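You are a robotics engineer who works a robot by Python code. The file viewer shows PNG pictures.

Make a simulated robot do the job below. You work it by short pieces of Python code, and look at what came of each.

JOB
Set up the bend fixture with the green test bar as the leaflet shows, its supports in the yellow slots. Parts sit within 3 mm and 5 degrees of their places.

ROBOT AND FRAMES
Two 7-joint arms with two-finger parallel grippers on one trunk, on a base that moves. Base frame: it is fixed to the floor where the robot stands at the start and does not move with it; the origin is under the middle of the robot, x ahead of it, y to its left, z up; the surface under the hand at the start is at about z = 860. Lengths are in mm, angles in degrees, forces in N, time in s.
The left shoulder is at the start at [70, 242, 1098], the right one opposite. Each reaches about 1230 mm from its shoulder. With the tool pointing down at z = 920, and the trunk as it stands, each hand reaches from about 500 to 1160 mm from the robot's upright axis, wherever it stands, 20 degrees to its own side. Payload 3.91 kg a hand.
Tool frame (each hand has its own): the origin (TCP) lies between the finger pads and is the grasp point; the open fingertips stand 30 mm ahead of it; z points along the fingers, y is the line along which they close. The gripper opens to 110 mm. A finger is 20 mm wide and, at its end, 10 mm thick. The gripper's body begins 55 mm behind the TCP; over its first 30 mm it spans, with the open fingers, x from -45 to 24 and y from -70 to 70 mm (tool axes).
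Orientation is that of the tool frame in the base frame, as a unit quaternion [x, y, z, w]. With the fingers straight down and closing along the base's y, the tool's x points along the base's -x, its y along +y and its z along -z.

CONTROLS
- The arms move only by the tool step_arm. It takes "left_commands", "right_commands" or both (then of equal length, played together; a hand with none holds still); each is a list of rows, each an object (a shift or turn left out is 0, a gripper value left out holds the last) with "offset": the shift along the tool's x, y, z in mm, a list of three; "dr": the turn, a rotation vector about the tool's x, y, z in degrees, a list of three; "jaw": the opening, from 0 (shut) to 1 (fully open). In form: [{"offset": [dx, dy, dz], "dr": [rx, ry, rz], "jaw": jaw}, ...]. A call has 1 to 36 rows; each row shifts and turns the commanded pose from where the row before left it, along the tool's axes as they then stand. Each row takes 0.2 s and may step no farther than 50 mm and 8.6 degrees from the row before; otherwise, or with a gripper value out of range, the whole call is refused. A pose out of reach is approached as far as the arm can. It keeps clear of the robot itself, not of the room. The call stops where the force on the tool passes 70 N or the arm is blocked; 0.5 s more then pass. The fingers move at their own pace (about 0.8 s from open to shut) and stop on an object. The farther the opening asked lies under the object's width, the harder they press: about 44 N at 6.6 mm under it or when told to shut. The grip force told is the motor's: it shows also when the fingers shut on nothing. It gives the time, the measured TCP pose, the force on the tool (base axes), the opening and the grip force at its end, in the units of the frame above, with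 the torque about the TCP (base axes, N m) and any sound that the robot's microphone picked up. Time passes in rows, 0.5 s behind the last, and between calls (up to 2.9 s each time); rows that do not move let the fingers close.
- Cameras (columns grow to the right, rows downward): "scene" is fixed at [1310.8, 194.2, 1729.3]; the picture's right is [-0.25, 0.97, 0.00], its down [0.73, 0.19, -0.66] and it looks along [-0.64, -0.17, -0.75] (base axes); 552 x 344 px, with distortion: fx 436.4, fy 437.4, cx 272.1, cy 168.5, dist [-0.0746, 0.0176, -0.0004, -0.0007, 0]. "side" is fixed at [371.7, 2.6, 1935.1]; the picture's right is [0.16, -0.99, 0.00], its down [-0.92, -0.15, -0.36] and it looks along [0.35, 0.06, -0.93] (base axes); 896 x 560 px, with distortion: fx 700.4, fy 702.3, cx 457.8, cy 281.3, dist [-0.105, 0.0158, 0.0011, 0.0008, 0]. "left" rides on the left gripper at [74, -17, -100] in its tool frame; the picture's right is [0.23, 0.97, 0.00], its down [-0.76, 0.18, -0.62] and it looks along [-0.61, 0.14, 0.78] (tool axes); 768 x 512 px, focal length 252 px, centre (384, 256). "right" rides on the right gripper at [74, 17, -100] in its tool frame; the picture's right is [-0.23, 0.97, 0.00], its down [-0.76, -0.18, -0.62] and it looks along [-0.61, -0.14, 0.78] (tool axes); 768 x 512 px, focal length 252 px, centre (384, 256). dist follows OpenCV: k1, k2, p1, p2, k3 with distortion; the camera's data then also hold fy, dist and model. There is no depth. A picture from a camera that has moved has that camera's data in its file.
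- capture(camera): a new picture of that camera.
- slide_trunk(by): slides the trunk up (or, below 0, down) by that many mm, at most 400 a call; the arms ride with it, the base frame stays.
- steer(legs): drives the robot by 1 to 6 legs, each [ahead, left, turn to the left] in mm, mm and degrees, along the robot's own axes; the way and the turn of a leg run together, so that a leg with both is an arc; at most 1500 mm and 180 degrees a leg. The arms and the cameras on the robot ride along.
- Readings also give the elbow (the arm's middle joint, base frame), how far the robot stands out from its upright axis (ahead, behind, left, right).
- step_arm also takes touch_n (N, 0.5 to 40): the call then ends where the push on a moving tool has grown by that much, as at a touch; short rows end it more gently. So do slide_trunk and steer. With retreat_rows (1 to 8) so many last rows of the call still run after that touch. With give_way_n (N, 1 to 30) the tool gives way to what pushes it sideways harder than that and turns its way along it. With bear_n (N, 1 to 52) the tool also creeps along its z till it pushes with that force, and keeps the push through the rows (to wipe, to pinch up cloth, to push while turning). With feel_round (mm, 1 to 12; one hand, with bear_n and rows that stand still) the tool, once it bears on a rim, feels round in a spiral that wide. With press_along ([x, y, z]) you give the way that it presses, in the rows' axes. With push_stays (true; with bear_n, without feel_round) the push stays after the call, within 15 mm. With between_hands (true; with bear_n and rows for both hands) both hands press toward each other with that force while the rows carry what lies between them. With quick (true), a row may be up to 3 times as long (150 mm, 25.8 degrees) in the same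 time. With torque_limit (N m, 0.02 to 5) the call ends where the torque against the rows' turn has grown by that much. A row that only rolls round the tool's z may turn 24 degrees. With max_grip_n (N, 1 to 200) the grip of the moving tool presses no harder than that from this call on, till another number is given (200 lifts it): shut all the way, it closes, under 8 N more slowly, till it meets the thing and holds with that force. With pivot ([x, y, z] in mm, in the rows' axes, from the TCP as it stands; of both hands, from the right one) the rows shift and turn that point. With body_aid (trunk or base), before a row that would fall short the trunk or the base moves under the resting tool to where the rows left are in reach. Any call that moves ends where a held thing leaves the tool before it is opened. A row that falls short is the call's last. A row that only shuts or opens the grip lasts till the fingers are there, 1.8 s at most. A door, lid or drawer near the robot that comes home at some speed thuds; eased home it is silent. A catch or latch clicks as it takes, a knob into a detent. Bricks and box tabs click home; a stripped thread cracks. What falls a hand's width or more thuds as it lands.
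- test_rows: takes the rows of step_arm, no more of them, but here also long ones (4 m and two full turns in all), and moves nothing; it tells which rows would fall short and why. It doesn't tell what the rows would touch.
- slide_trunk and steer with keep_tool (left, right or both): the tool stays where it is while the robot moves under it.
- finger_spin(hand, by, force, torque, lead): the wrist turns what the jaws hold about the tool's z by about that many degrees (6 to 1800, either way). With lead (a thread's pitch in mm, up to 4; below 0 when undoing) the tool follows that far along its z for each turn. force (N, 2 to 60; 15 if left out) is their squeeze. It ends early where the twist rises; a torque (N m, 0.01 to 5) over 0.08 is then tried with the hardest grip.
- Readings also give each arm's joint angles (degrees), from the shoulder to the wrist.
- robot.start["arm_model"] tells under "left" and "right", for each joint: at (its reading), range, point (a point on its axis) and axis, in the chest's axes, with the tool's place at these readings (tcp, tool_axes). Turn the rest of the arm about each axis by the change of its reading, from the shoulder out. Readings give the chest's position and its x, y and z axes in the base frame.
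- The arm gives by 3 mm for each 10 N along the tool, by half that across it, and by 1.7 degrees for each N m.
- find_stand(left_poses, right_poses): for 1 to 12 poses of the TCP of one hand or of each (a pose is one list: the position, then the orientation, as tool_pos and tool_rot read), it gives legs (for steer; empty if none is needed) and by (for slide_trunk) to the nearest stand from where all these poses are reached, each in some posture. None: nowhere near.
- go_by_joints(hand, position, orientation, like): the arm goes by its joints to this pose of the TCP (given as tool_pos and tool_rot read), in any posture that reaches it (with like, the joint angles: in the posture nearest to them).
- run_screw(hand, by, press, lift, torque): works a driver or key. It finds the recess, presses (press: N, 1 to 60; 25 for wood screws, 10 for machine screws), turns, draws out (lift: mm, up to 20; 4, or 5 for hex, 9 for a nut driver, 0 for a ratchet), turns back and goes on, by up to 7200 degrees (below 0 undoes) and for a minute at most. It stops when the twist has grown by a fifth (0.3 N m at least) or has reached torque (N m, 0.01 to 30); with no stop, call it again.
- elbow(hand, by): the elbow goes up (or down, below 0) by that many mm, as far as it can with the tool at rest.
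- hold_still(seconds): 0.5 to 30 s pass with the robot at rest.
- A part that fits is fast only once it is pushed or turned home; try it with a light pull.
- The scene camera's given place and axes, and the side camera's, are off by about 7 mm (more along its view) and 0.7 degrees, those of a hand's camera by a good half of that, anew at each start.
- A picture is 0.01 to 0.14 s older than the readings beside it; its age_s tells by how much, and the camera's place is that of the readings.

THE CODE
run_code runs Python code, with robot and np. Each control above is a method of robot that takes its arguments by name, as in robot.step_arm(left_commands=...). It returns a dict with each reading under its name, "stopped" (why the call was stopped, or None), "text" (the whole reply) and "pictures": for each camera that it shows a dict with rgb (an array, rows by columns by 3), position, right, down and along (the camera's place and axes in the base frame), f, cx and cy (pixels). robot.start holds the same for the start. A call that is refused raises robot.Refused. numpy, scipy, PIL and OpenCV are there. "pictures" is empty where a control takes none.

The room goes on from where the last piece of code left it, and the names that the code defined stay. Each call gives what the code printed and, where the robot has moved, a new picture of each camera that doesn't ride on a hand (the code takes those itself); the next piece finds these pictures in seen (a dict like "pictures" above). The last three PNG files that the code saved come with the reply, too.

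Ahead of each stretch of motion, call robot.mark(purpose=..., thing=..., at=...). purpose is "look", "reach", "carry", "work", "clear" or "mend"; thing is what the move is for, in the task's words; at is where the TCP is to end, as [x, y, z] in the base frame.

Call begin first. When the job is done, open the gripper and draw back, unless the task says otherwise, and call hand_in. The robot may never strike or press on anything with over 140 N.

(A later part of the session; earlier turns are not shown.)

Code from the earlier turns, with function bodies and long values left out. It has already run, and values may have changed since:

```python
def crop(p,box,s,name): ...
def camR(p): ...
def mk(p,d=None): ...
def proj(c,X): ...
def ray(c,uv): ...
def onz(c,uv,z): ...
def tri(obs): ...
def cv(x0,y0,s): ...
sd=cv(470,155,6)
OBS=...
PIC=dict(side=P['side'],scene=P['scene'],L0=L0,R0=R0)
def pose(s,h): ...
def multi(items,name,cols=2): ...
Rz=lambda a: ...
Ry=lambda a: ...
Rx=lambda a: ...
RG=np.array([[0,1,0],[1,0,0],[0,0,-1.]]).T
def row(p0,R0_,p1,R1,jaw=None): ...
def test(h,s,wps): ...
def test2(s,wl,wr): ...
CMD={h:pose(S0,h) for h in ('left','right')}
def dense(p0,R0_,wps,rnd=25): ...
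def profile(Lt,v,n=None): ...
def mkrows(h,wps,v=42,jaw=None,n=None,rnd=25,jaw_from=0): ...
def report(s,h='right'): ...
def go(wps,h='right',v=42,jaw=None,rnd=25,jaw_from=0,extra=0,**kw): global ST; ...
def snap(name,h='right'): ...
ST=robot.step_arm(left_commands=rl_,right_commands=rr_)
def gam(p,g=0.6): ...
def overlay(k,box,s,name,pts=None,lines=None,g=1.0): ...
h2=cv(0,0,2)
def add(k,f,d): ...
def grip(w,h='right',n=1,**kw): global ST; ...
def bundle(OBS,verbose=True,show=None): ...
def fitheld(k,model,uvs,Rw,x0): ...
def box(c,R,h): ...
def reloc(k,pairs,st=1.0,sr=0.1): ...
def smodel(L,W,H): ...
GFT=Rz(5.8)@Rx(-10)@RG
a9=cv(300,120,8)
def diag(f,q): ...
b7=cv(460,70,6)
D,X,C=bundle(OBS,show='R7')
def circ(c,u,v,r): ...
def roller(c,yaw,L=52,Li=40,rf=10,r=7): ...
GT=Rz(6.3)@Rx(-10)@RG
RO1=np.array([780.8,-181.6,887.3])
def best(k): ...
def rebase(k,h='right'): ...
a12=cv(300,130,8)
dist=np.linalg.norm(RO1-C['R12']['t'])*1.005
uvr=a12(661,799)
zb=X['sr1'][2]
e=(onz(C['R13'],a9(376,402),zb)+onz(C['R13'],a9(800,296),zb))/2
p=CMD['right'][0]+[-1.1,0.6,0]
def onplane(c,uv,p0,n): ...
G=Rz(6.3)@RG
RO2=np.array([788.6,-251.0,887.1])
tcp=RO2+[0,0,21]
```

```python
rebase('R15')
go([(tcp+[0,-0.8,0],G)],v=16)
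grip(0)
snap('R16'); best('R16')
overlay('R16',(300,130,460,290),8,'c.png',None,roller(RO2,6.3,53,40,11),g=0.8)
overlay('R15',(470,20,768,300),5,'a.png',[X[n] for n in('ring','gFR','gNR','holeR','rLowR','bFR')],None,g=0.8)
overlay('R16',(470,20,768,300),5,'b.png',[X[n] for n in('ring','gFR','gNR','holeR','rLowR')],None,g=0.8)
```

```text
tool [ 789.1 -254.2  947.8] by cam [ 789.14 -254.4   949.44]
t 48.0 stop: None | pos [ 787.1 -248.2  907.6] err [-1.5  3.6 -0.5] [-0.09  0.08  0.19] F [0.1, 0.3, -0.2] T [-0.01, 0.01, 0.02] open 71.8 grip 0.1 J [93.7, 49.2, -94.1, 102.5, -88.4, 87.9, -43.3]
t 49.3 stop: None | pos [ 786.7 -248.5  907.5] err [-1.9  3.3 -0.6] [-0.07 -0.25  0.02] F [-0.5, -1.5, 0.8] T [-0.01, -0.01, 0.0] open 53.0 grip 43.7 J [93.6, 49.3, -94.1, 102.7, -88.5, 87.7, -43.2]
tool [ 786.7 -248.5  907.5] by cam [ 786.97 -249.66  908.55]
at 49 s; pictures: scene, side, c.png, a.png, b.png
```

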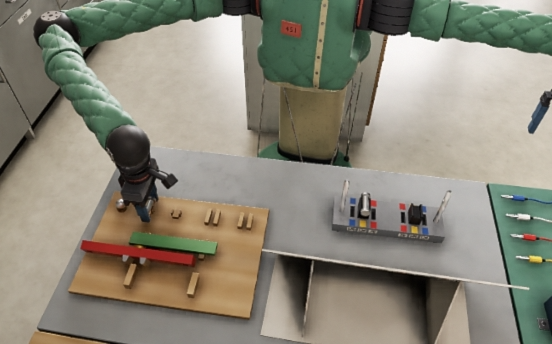

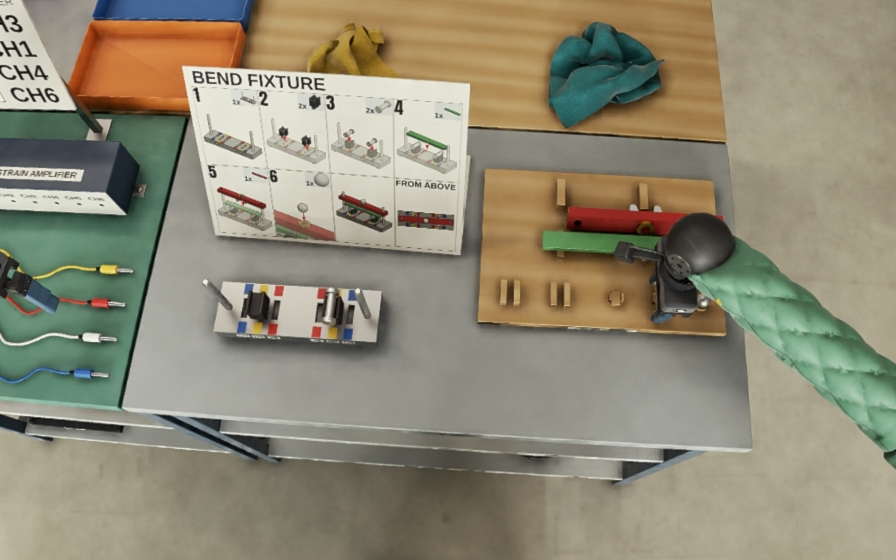

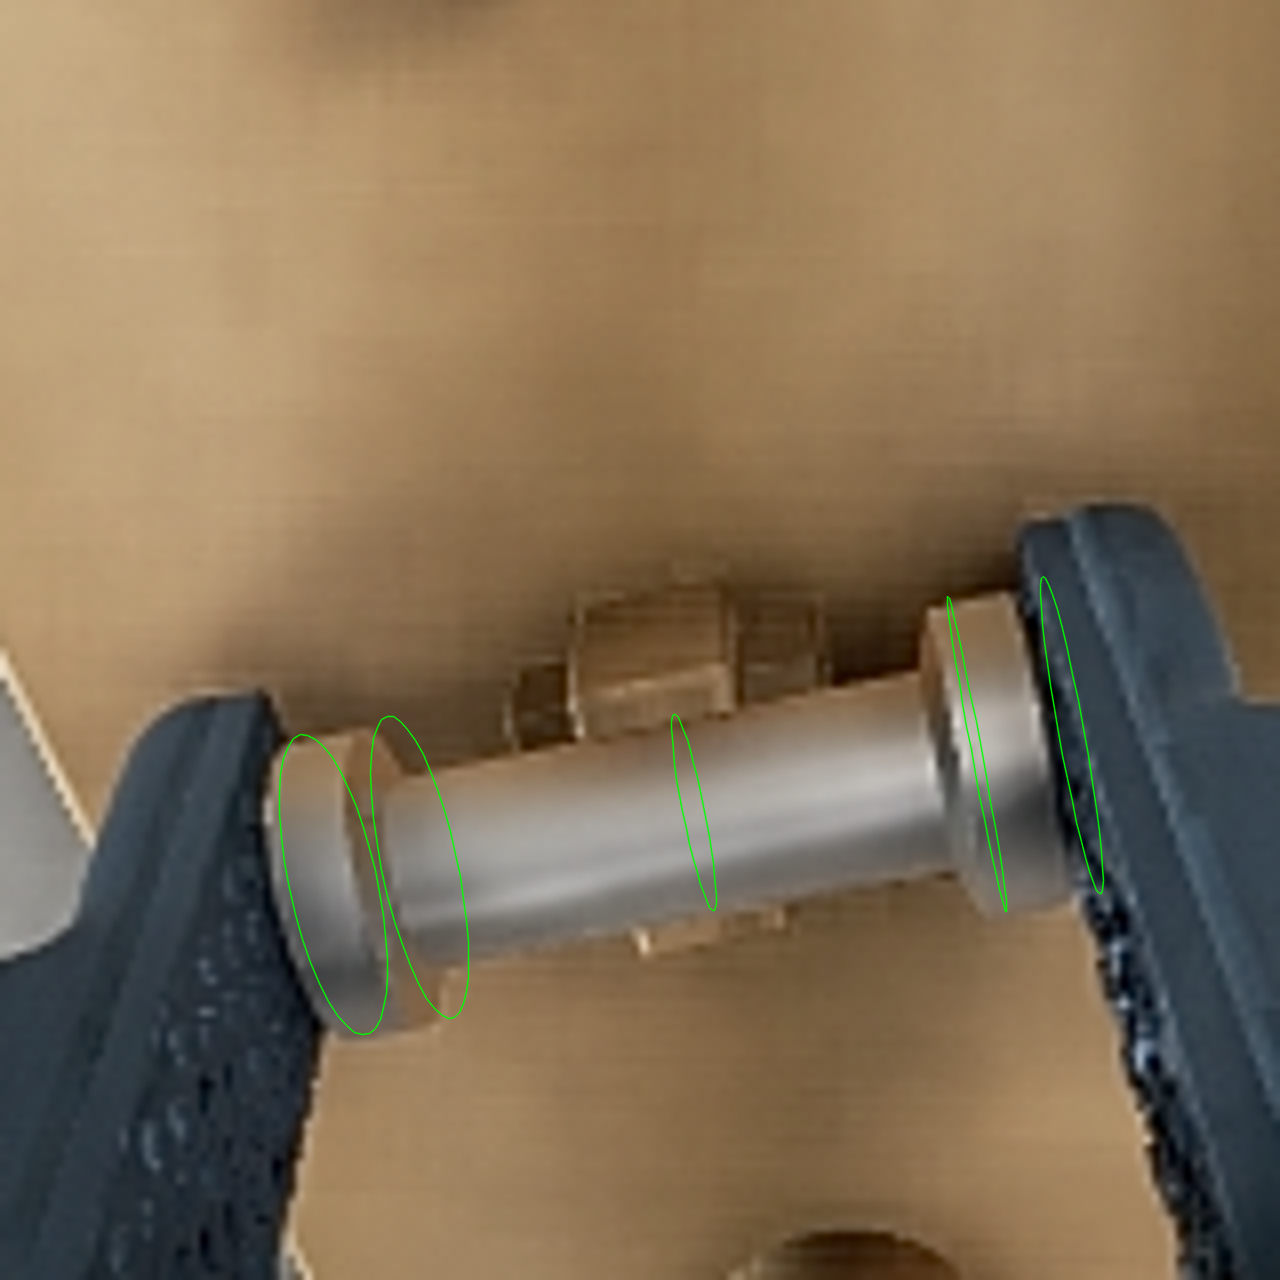

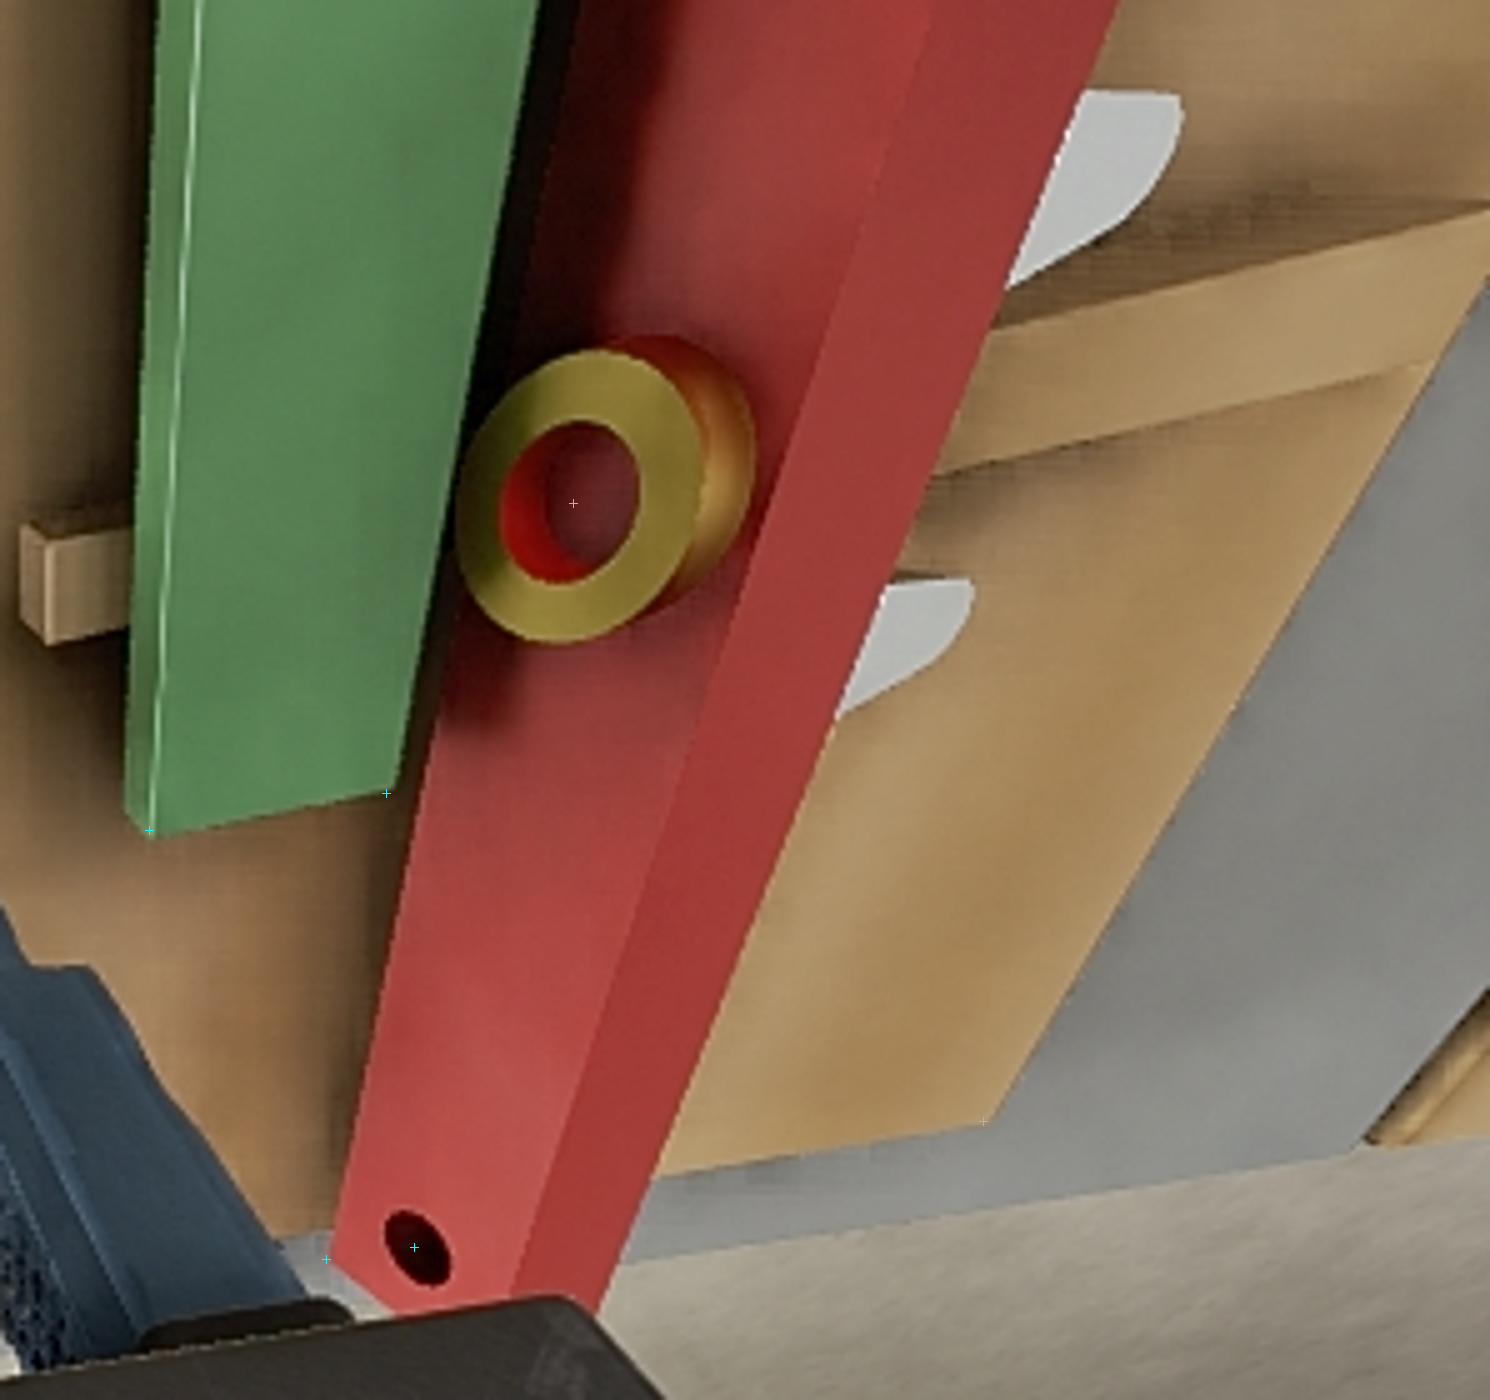

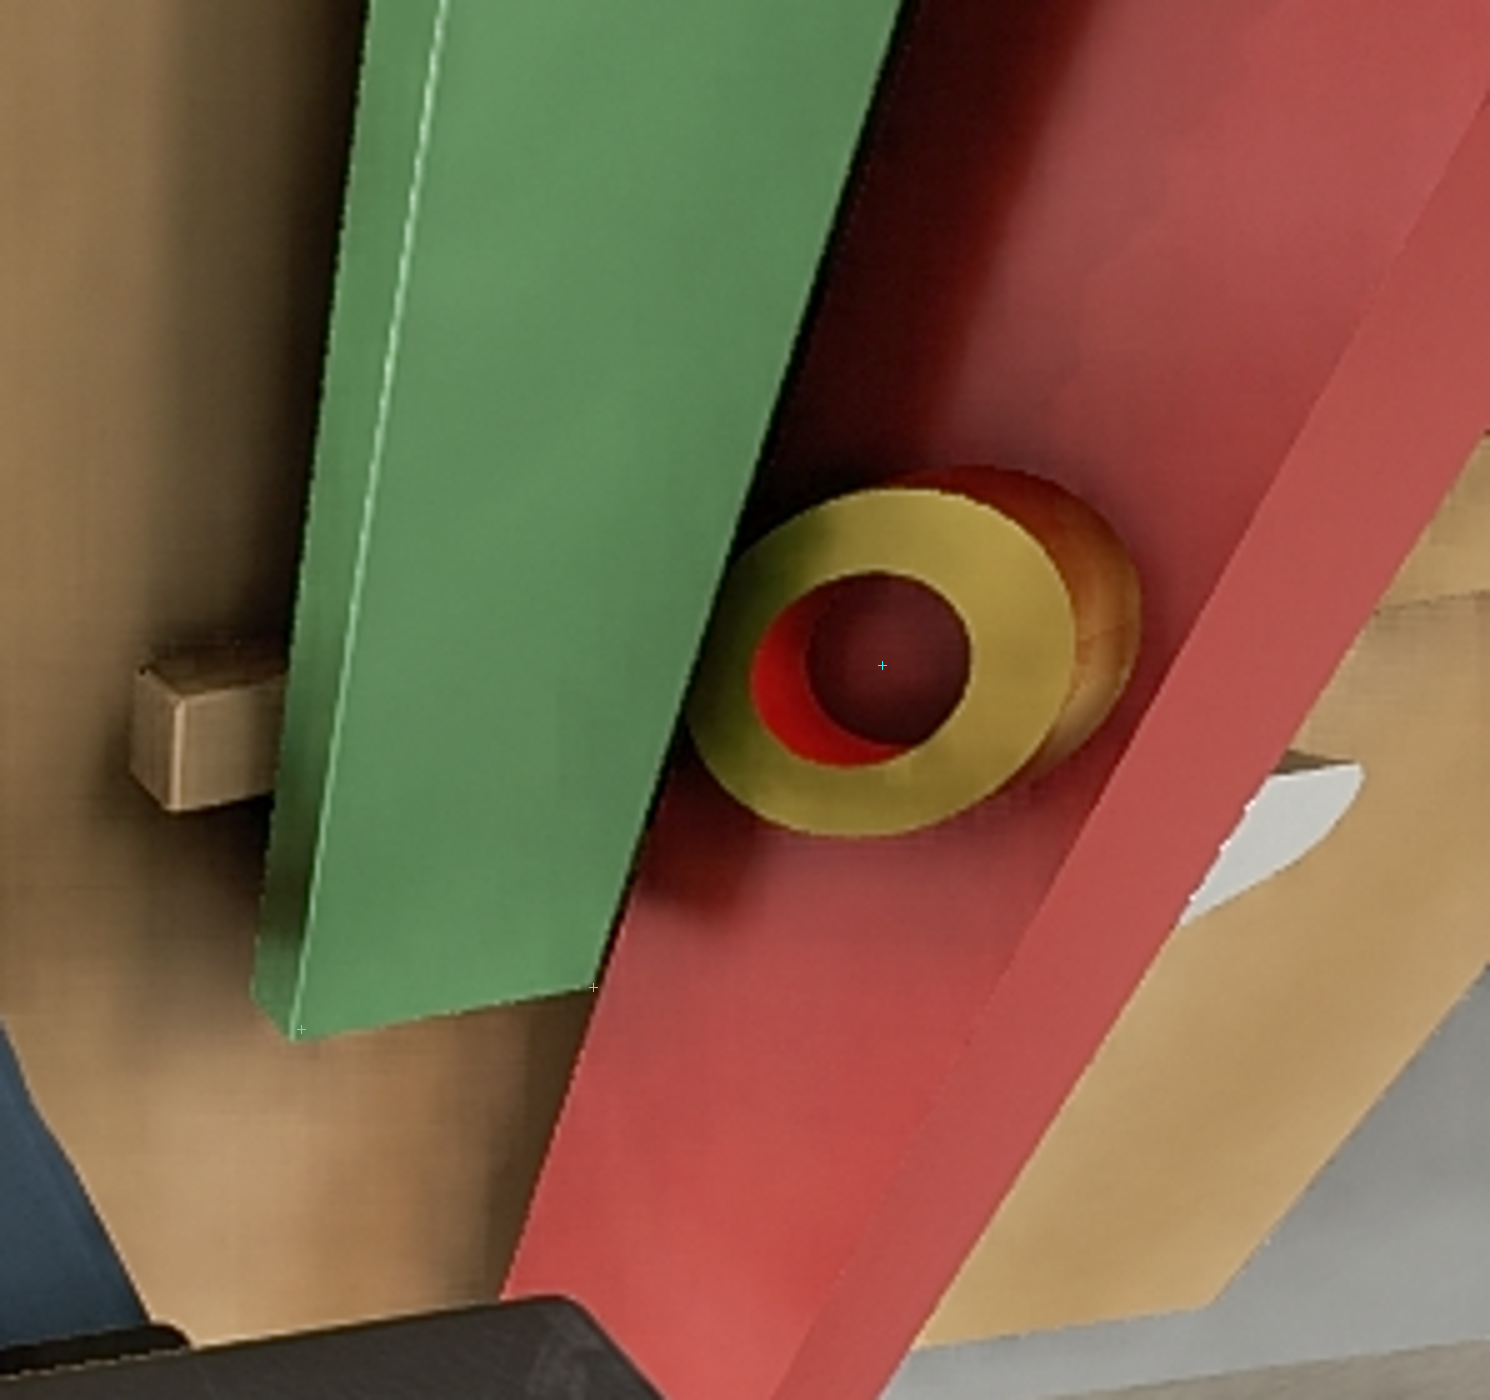

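```python
rebase('R16')
dist2=np.linalg.norm(np.array([787,-251.7,887.1])-C['R16']['t']); uvr2=a12(668,825)
robot.mark(purpose='carry',thing='second roller',at=[666,374.8,946])
p=CMD['right'][0]; GF=Rz(5.8)@RG
go([(p+[0,0,60],G),([700,110,1062],GF),([672,310,1062],GF),([666,374.5,1020],GF),([666,374.5,961],GF)],v=44,rnd=30,extra=2)
snap('R17'); best('R17')
overlay('R17',(300,120,460,290),8,'c.png',[X[n] for n in ('y2n','y2f','b2f')],None,g=0.6)
```

```text
tool [ 786.7 -248.5  907.5] by cam [ 786.97 -249.66  908.55]
t 53.8 stop: None | pos [667.5 376.  960.8] err [ 1.5  1.5 -0.2] [ 0.25 -0.23  0.11] F [0.0, -0.7, -1.2] T [-0.02, -0.02, 0.0] open 53.0 grip 43.9 J [98.2, -8.1, -92.6, 79.3, -81.9, 87.3, -8.8]
tool [667.5 376.  960.8] by cam [668.11 376.67 960.43]
at 54 s; pictures: scene, side, c.png
```

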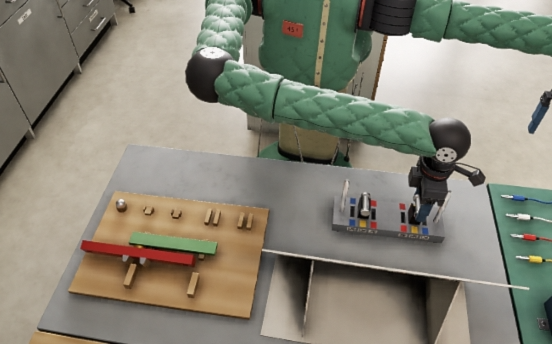

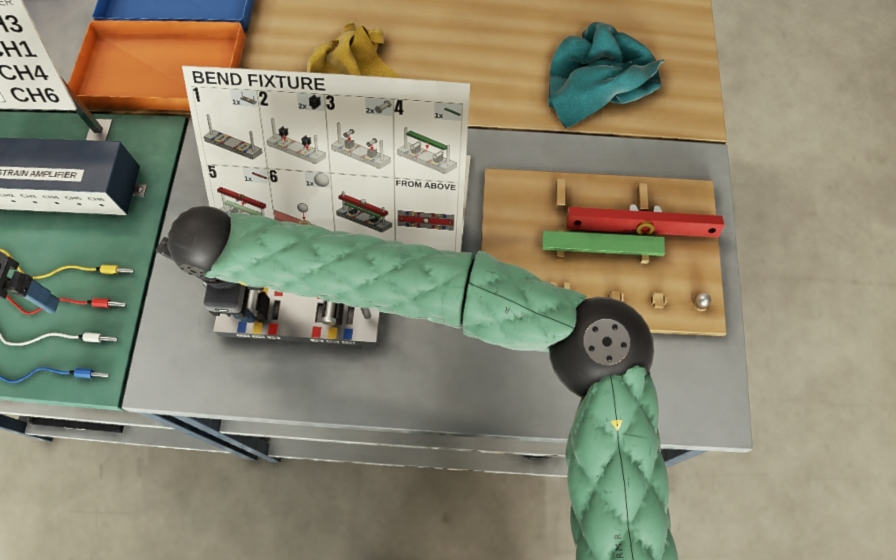

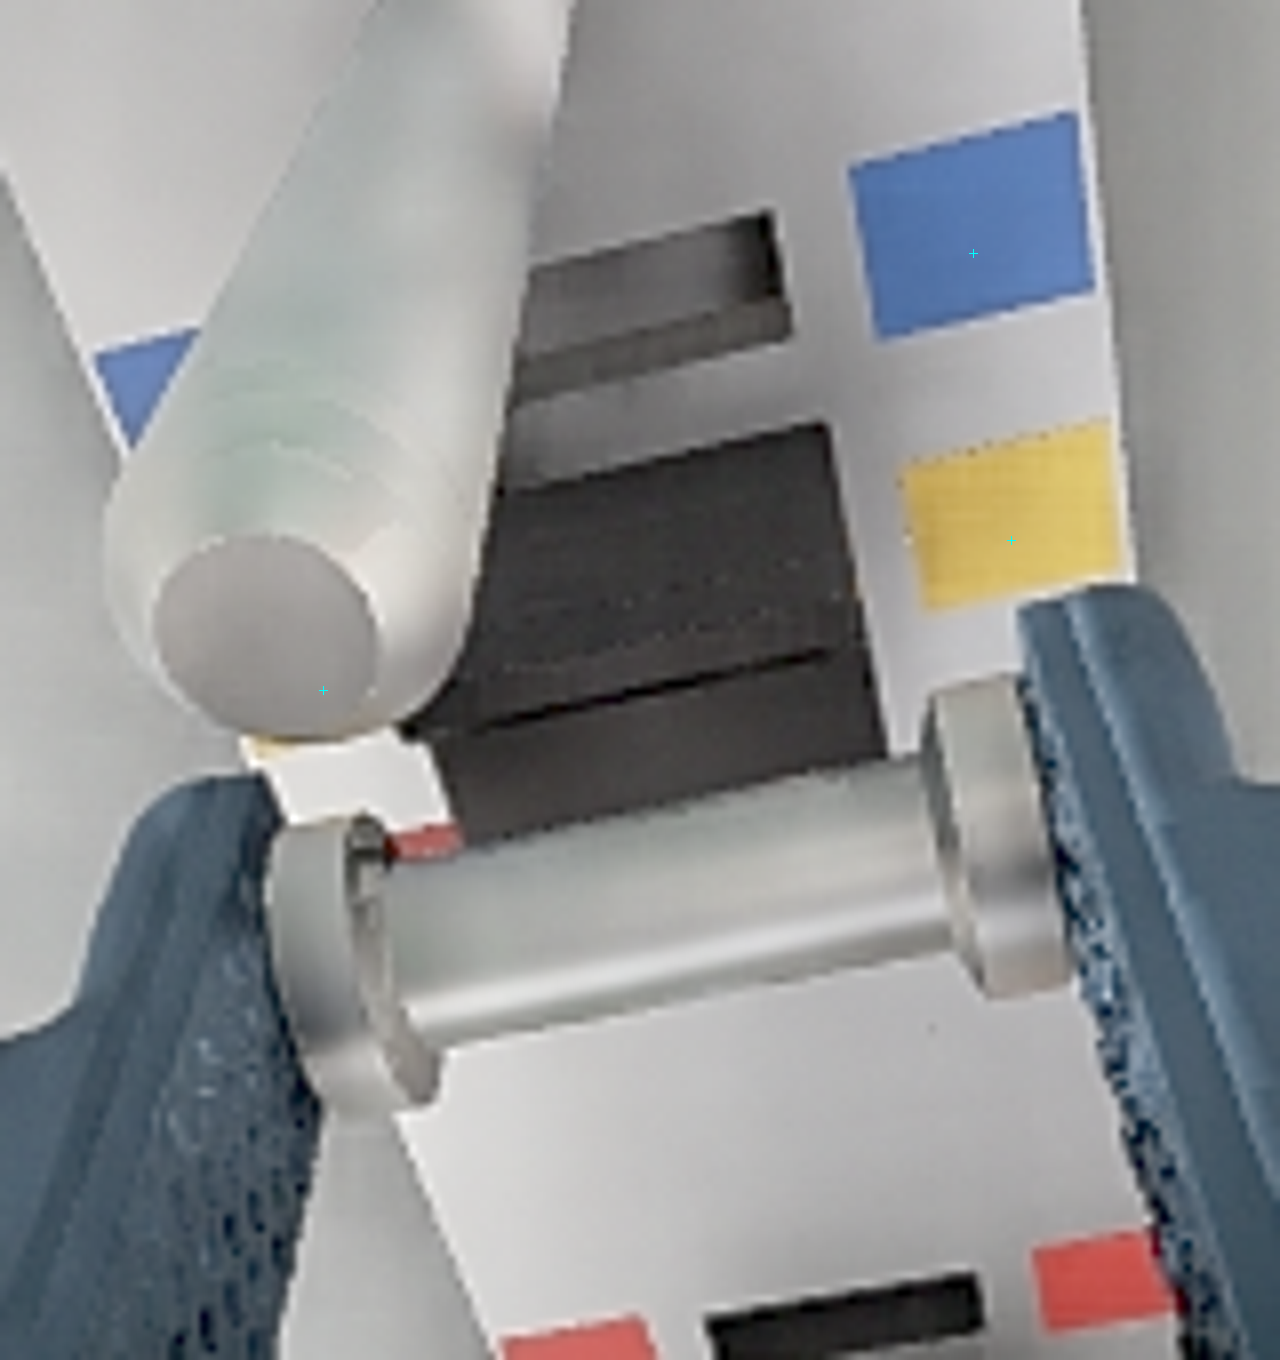

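```python
reloc('R17',[('b2f',diag(a9,[(847,165),(1079,109),(1097,290),(879,343)])),('y2f',diag(a9,[(899,467),(1110,417),(1123,568),(925,614)])),('p2',a9(266,636)),('r1f',a9(1110,1281))])
print('roller',C['R17']['t']+ray(C['R17'],uvr2)*dist2,dist2,dist)
zb=X['sr1'][2]; e2=onz(C['R17'],a9(829,420),zb); print(zb,'support',e2-Rz(5.8)@[17.7,12.83,0], X['sy2'])
```

```text
reloc R17 [-0.25 -1.83  0.35] [ 0.02  0.01 -0.05] res 0.2861920358508314
roller [667.32 372.64 939.54] 143.17208357674193 142.3092091506375
888.957117112384 support [666.8  372.25 888.96] [666.17 372.5  888.96]
at 54 s; pictures: none, as the robot has not moved
```

```python
p=CMD['right'][0]+[-0.5,-0.2,0]
go([(p+[0,0,-3],GF),(p+[0,0,-21],GF)],v=3,rnd=1,touch_n=5)
snap('R18'); best('R18'); overlay('R18',(300,120,460,290),8,'c.png',None,None,g=0.6)
b15=cv(470,20,5); b11=cv(500,130,7); b12=cv(520,130,6)
add('R15',b15,dict(gNR=(150,839),gFR=(393,787),holeR=(418,1248),rLowR=(330,1262),bFR=(990,1122),ringT=(570,502),n1=(1178,128),n2=(968,612),n1a=(1084,90),n1b=(1005,292),n2a=(886,586),n2b=(835,719)))
add('R15',a12,dict(ball=(813,1120))); add('R15',h2,dict(bNR=(720,589)))
add('R16',b15,dict(gNR=(293,1043),gFR=(592,982),ringT=(861,669),n2=(1355,792),n2a=(1267,774),n2b=(1179,927)))
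add('R11',b11,dict(gFR=(207,820),ringT=(388,633),n1=(982,392),n2=(776,712),n1a=(879,393),n1b=(812,523),n2a=(695,719),n2b=(649,808)))
add('R12',b12,dict(ringT=(384,798),n1=(1036,594),n2=(770,868),n1a=(940,606),n1b=(853,714),n2a=(706,884),n2b=(634,957)))
add('R7',b7,dict(ringT=(354,1188)))
OBS.pop('ring')
add('side',sd,dict(n1=(980,296),n2=(1122,305)))
D,X,C=bundle(OBS,False)
for n in 'gFL gNL gFR gNR gbL holeL holeR rTopL rBotL rLowL rLBL rTopR rBotR rLowR ringT n1 n2 n1a n1b n2a n2b wFL wFR ball bNR p1 p2 sy1 sy2'.split(): print(n,X[n],Rz(-6.2)@(X[n]-[868,-153,0]),{k:round(float(np.linalg.norm(proj(C[k],X[n])[0]-uv)),1) for k,uv in OBS[n].items()})
print(D)
```

```text
t 56.0 stop: stopped in row 9 (right hand): the force on the tool changed by as much as was asked; the commanded pose now lies on the row's line, as far along as the tool got | pos [667.6 374.5 945.6] err [2.1 0.2 5.6] [ 0.25 -0.23  0.11] F [0.4, 1.6, -0.5] T [0.02, 0.0, 0.02] open 53.0 grip 44.1 J [97.4, -8.1, -93.2, 79.5, -82.6, 86.5, -8.7]
tool [667.6 374.5 945.6] by cam [667.41 375.37 945.63]
gFL [871.81 -52.32 892.96] [ 14.66  99.68 892.96] {'side': 0.3, 'scene': 0.6, 'R0': 0.1, 'R1': 0.5, 'R2': 0.4, 'R7': 0.2, 'R8': 0.1}
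gNL [842.73 -55.77 892.87] [-14.62  99.39 892.87] {'side': 0.3, 'scene': 0.5, 'R0': 0.5, 'R1': 0.3, 'R2': 0.5, 'R7': 0.3, 'R8': 0.1}
gFR [ 893.51 -250.92  892.9 ] [  14.78 -100.1   892.9 ] {'side': 0.7, 'scene': 0.4, 'R0': 0.2, 'L0': 0.7, 'R15': 0.2, 'R16': 0.4, 'R11': 0.3}
gNR [ 864.42 -254.12  892.91] [ -14.48 -100.14  892.91] {'side': 0.2, 'scene': 0.2, 'R0': 0.7, 'L0': 1.3, 'R15': 0.2, 'R16': 0.5}
gbL [842.53 -55.61 883.63] [-14.8   99.57 883.63] {'R7': 0.4, 'R8': 0.0, 'R1': 0.5}
holeL [ 894.03 -106.48  895.99] [ 30.9   43.44 895.99] {'R1': 0.0, 'side': 0.1, 'R7': 0.2, 'R8': 0.1}
holeR [ 917.09 -328.78  896.67] [  29.82 -180.05  896.67] {'side': 0.3, 'R0': 0.3, 'L0': 0.2, 'R15': 0.2}
rTopL [896.17 -89.81 911.95] [ 34.83  59.78 911.95] {'side': 0.8, 'scene': 0.5, 'R1': 0.1, 'R7': 0.3, 'R8': 0.1}
rBotL [915.86 -88.23 905.49] [ 54.58  59.22 905.49] {'side': 0.5, 'scene': 0.1, 'R1': 0.2, 'R7': 0.2, 'R8': 0.3}
rLowL [889.26 -92.84 878.37] [ 27.63  57.52 878.37] {'R7': 0.4, 'R8': 0.3, 'R1': 0.2}
rLBL [906.5  -89.13 875.04] [ 45.17  59.34 875.04] {'R7': 0.1, 'R8': 0.1, 'R1': 0.1}
rTopR [ 924.16 -344.33  911.27] [  35.17 -196.28  911.27] {'side': 0.3, 'scene': 0.2, 'R0': 0.2, 'L0': 0.3}
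rBotR [ 942.5  -342.75  905.93] [  53.57 -196.69  905.93] {'side': 0.3, 'scene': 0.2, 'R0': 0.1, 'L0': 0.3}
rLowR [ 914.51 -345.43  881.38] [  25.46 -196.33  881.38] {'side': 0.2, 'R0': 0.4, 'L0': 0.1, 'R15': 0.1}
ringT [ 900.36 -218.74  897.49] [ 25.07 -68.85 897.49] {'R15': 0.4, 'R16': 0.3, 'R11': 0.2, 'R12': 0.3, 'R7': 0.3}
n1 [ 939.87 -192.9   901.77] [ 67.14 -47.43 901.77] {'R15': 0.2, 'R11': 0.2, 'R12': 0.3, 'side': 0.8}
n2 [ 944.5  -233.7   901.34] [ 67.34 -88.49 901.34] {'R15': 0.9, 'R16': 0.5, 'R11': 0.7, 'R12': 0.9, 'side': 0.1}
n1a [ 926.61 -188.79  905.33] [ 54.41 -41.91 905.33] {'R15': 0.3, 'R11': 0.1, 'R12': 0.4}
n1b [ 929.3  -203.32  904.66] [ 55.51 -56.65 904.66] {'R15': 0.7, 'R11': 0.4, 'R12': 0.9}
n2a [ 931.53 -229.07  904.73] [ 54.95 -82.49 904.73] {'R15': 0.1, 'R16': 0.4, 'R11': 0.1, 'R12': 1.8}
n2b [ 933.58 -243.34  904.59] [ 55.44 -96.89 904.59] {'R15': 0.5, 'R16': 0.2, 'R11': 0.3, 'R12': 0.2}
wFL [925.58 -70.41 890.02] [ 66.17  75.88 890.02] {'R7': 0.3, 'R8': 0.1, 'R1': 0.2}
wFR [927.47 -83.68 890.19] [ 66.61  62.49 890.19] {'R7': 0.4, 'R8': 0.2, 'R1': 0.2}
ball [ 796.07 -321.96  887.76] [ -89.76 -160.2   887.76] {'side': 0.4, 'scene': 0.2, 'R0': 0.4, 'R15': 0.2}
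bNR [ 751.8  -365.63  871.12] [-138.48 -198.84  871.12] {'side': 0.5, 'scene': 0.3, 'R0': 0.1, 'R15': 0.5}
p1 [ 683.87  201.46 1000.32] [-144.77  372.28 1000.32] {'scene': 0.2, 'L0': 0.2, 'side': 0.1}
p2 [ 661.18  423.85 1000.35] [-143.31  595.81 1000.35] {'scene': 0.7, 'L0': 0.1, 'side': 0.3, 'R3': 0.0}
sy1 [678.43 253.09 888.88] [-144.6   424.19  888.88] {'side': 0.2, 'L1': 0.1, 'scene': 0.1}
sy2 [666.29 372.42 888.87] [-143.79  544.13  888.87] {'side': 0.1, 'L1': 0.1, 'scene': 0.2}
{'side': array([ 1.86,  1.83,  1.64, -0.11, -0.4 , -0.3 ]), 'scene': array([ -1.62,   3.15, -11.24,   0.08,   0.07,   0.35]), 'left': array([ 1.93,  0.13,  8.06,  0.2 ,  0.09, -0.25]), 'right': array([ 0.21, -1.77,  0.95, -0.2 , -0.06,  0.27])}
at 56 s; pictures: scene, side, c.png
```

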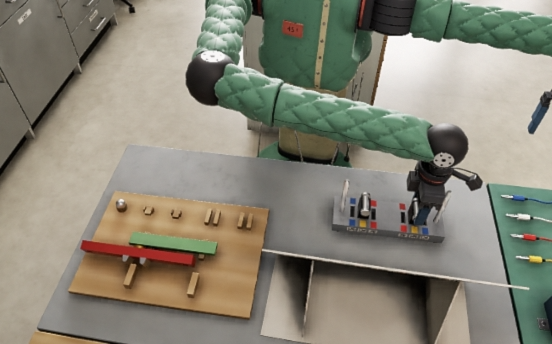

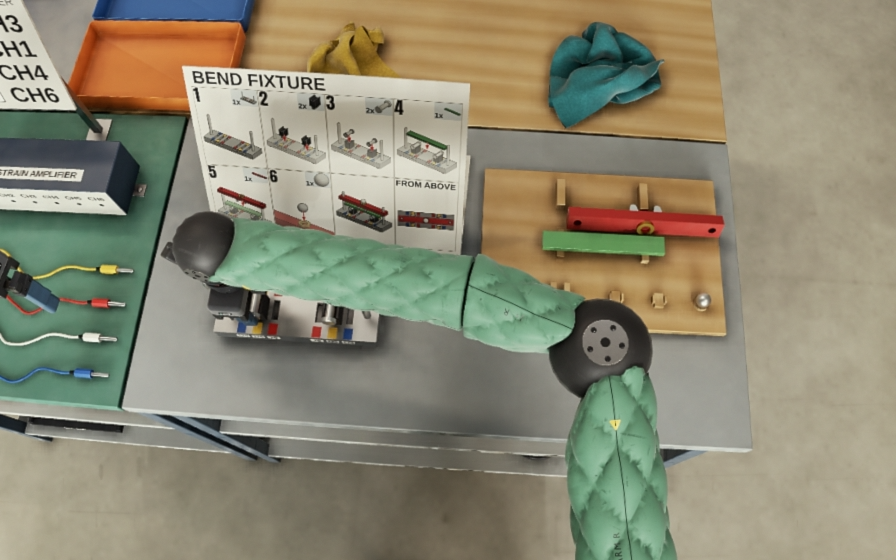

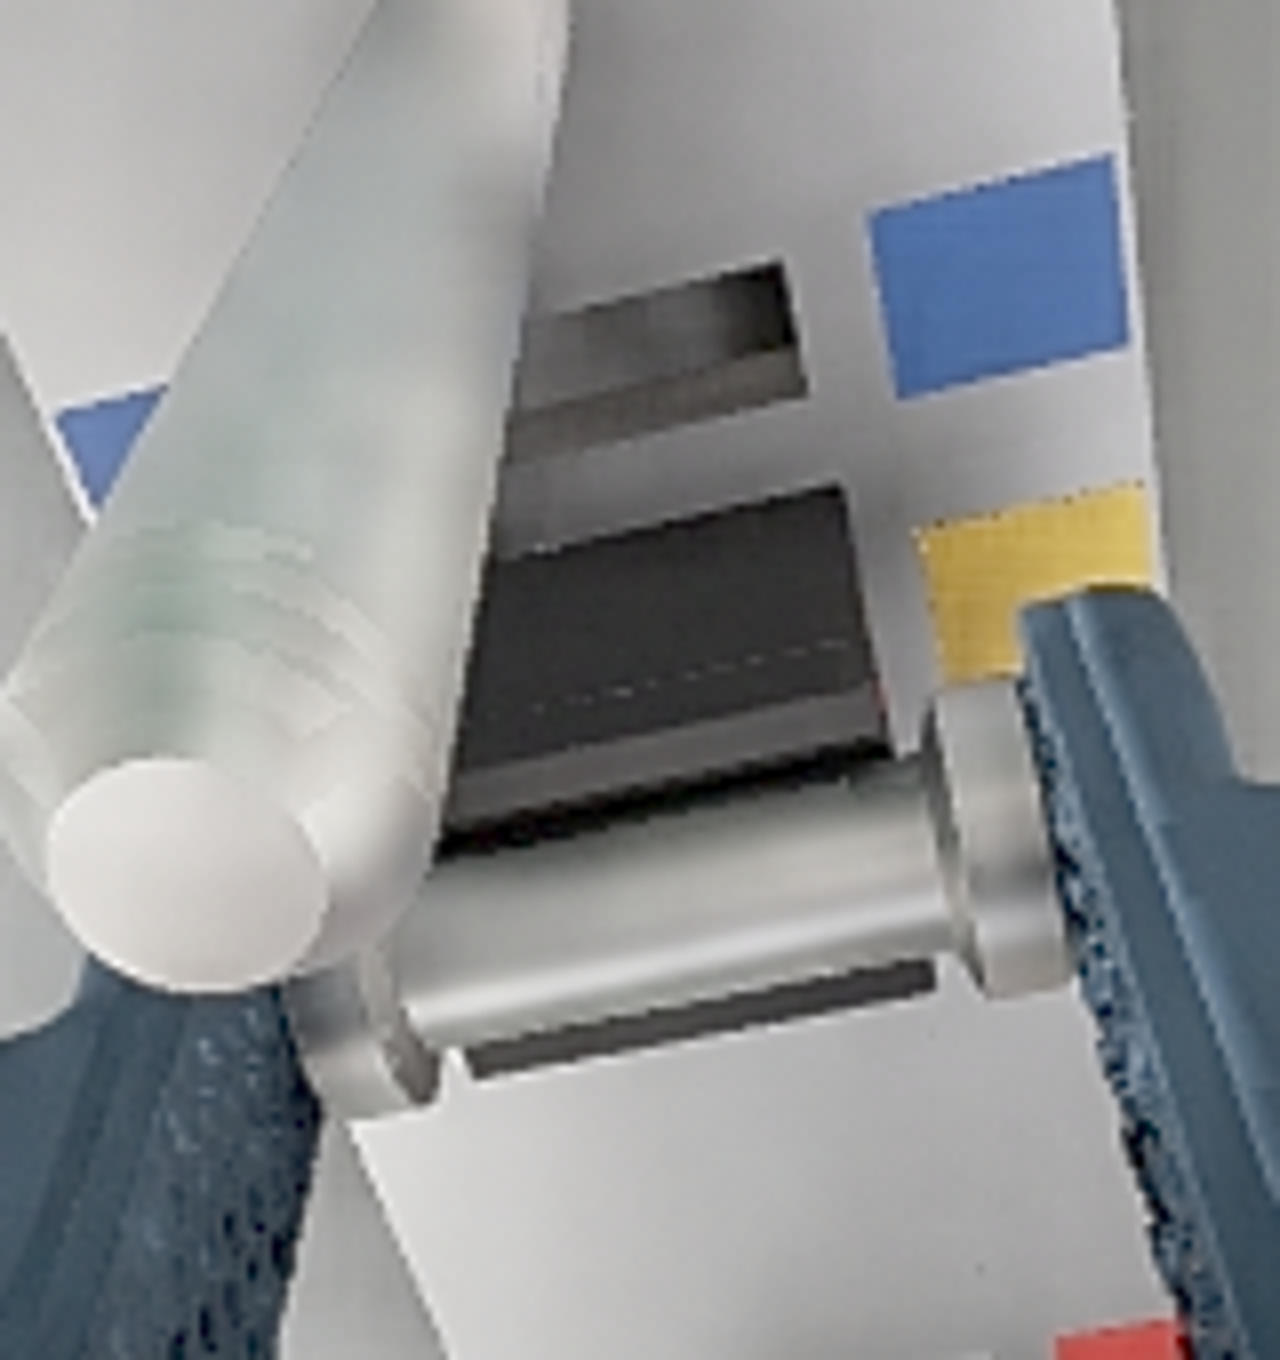

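```python
CMD['right']=(np.array([666.6,374.4,945.6]),GF)
robot.mark(purpose='clear',thing='second roller',at=[667,374,1040])
grip(72)
G=Rz(6.2)@RG; BO=np.array([868,-153.2,0.]); Bf=lambda x,y,z:BO+Rz(6.2)@np.array([x,y,z],float)
tcp=Bf(-1.9,0,916.5)
robot.mark(purpose='reach',thing='green test bar',at=tcp.tolist())
go([([666.6,374.4,1020],GF),([672,320,1062],GF),([700,130,1062],G),(tcp+[0,0,100],G),(tcp+[0,0,16],G)],v=42,rnd=35,jaw=36,jaw_from=150,extra=2)
snap('R19'); best('R19'); crop(gam(PIC['R19'],0.8),(0,0,768,512),2,'r.png')
GB_=[[X['gNL'],X['gNR'],X['gFR'],X['gFL']],[X['rTopL'],X['rTopR']],[Bf(26,59,881),X['rLowR']]]
overlay('R19',(300,130,460,310),8,'c.png',[X['ringT']],GB_,g=0.7)
```

```text
t 56.6 stop: None | pos [667.3 375.  946.1] err [0.7 0.6 0.5] [ 0.25 -0.07  0.11] F [0.4, 0.5, -0.6] T [-0.01, -0.01, 0.0] open 71.8 grip 0.0 J [97.4, -8.1, -93.2, 79.6, -82.6, 86.6, -8.6]
t 61.3 stop: None | pos [ 865.6 -152.9  932.5] err [-0.51  0.51  0.  ] [ 0.26 -0.23 -0.29] F [-0.2, 0.3, -0.3] T [0.0, 0.0, 0.03] open 36.0 grip 0.0 J [94.1, 36.3, -92.4, 89.5, -87.0, 89.4, -42.8]
tool [ 865.6 -152.9  932.5] by cam [ 866.61 -152.63  933.13]
at 61 s; pictures: scene, side, r.png, c.png
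```

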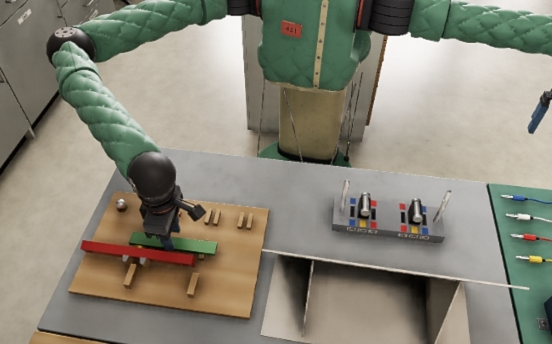

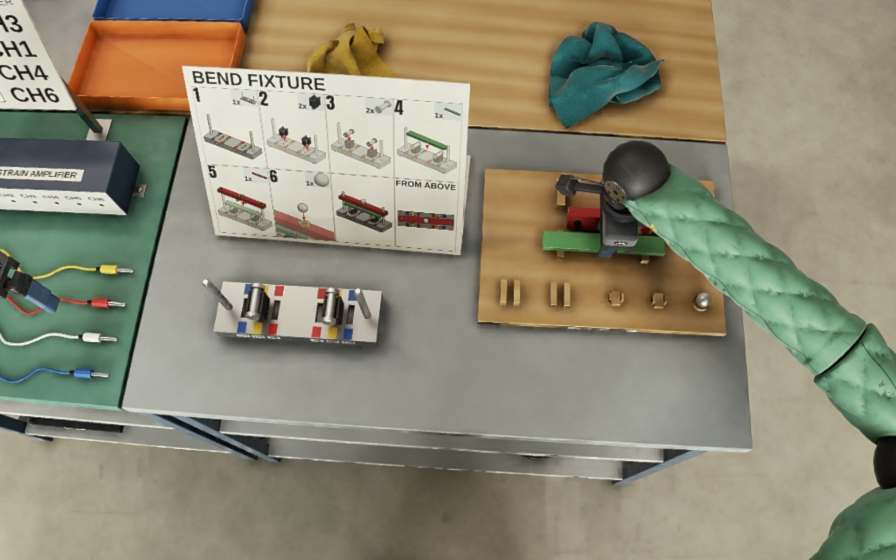

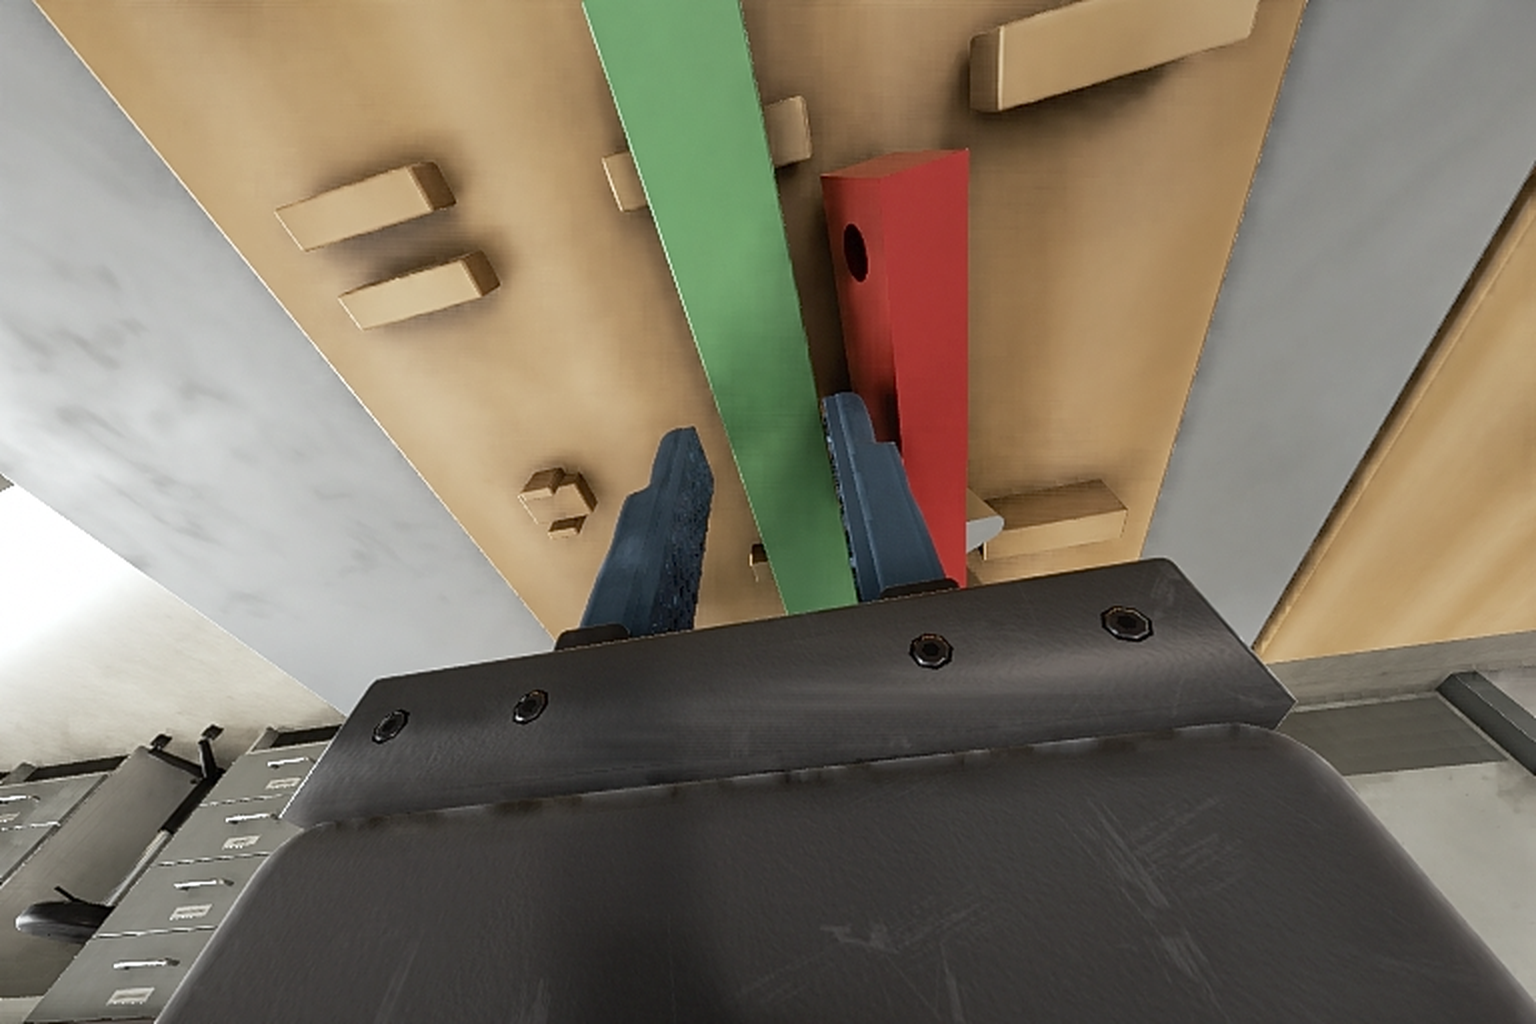

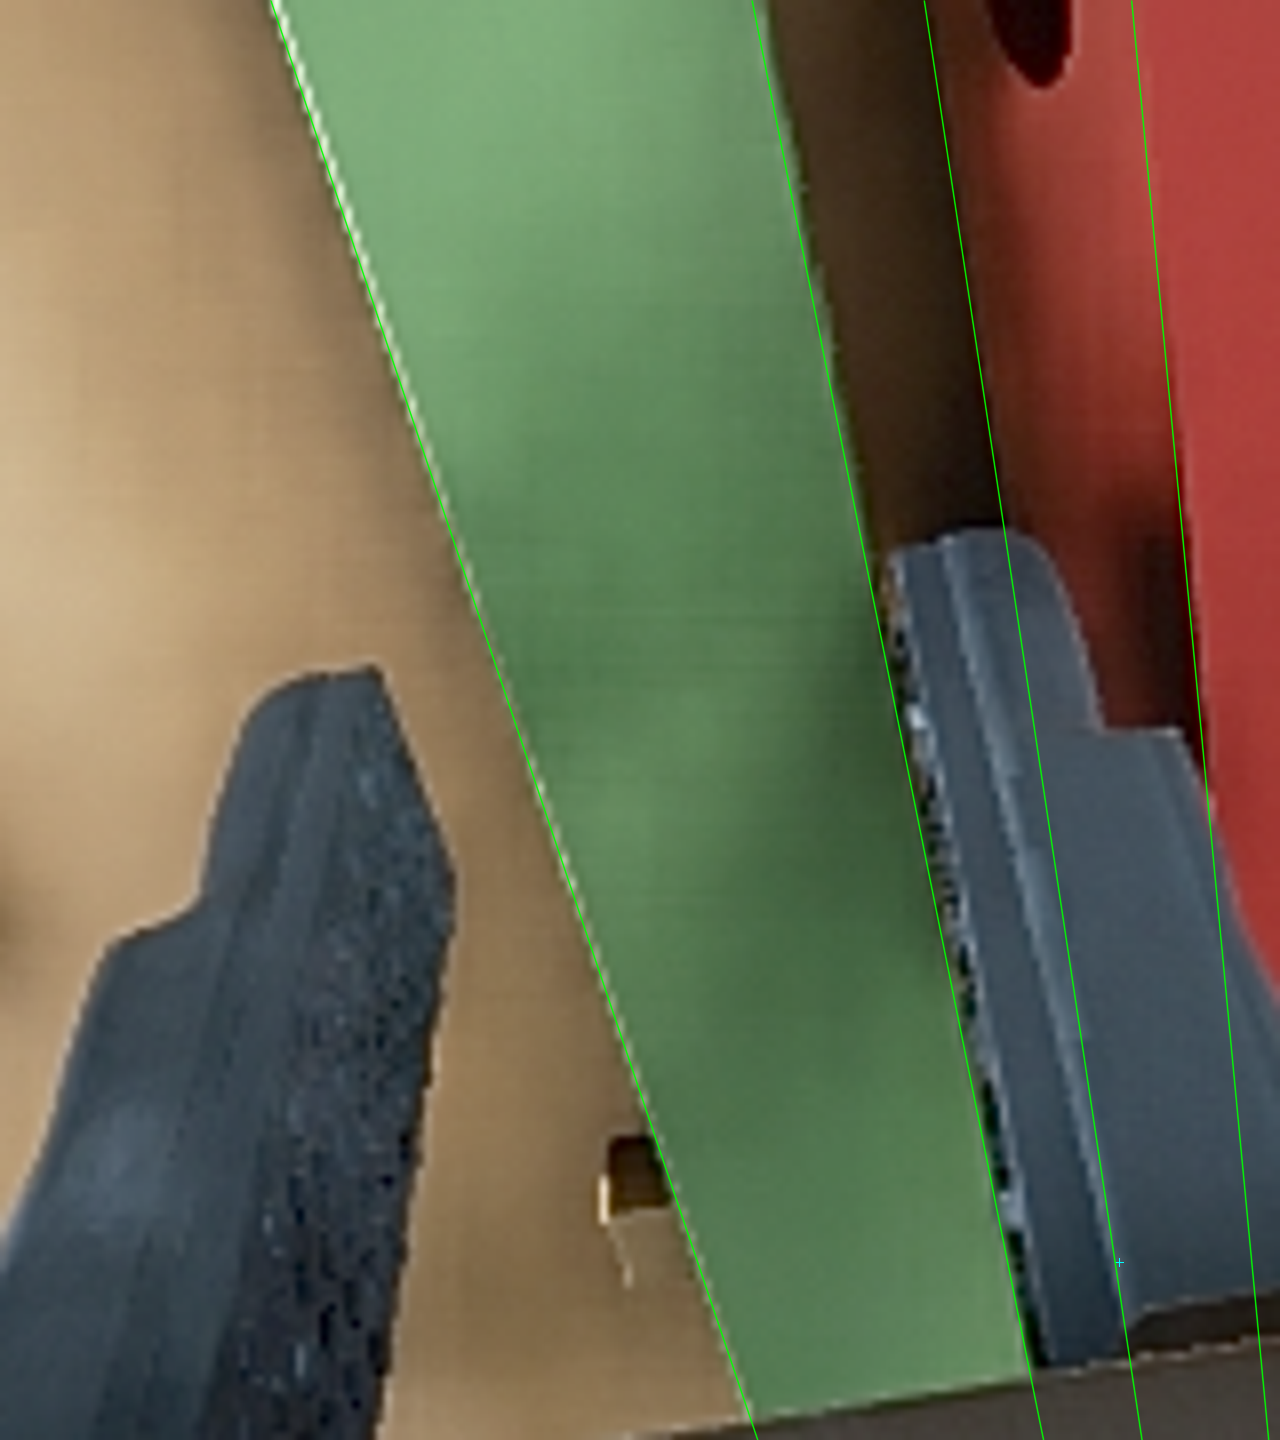

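```python
go([(tcp+[0.2,0,0],G)],v=4,touch_n=4)
snap('R20'); best('R20'); overlay('R20',(300,130,460,310),6,'b.png',[X['ringT']],GB_,g=0.7)
if not ST['stopped']:
    grip(0); snap('R21'); best('R21'); overlay('R21',(130,0,640,310),3,'c.png',[X[n] for n in('rTopL','rBotL','holeL','wFR','n1')],GB_,g=0.7)
```

```text
t 63.0 stop: None | pos [ 865.8 -153.   915.8] err [-0.51  0.41 -0.7 ] [ 0.26 -0.23 -0.29] F [0.0, -0.2, -1.2] T [0.0, -0.02, -0.03] open 36.0 grip 0.1 J [93.4, 36.4, -93.4, 89.6, -87.5, 88.0, -42.8]
tool [ 865.8 -153.   915.8] by cam [ 866.21 -152.63  917.13]
t 63.5 stop: None | pos [ 864.3 -152.2  917.6] err [-2.01  1.21  1.1 ] [ 0.25 -0.07 -0.29] F [-0.7, 0.9, 1.0] T [-0.03, 0.01, -0.04] open 29.1 grip 43.2 J [93.4, 36.4, -93.4, 89.6, -87.5, 88.1, -42.8]
tool [ 864.3 -152.2  917.6] by cam [ 865.43 -152.95  917.27]
at 64 s; pictures: scene, side, b.png, c.png
```

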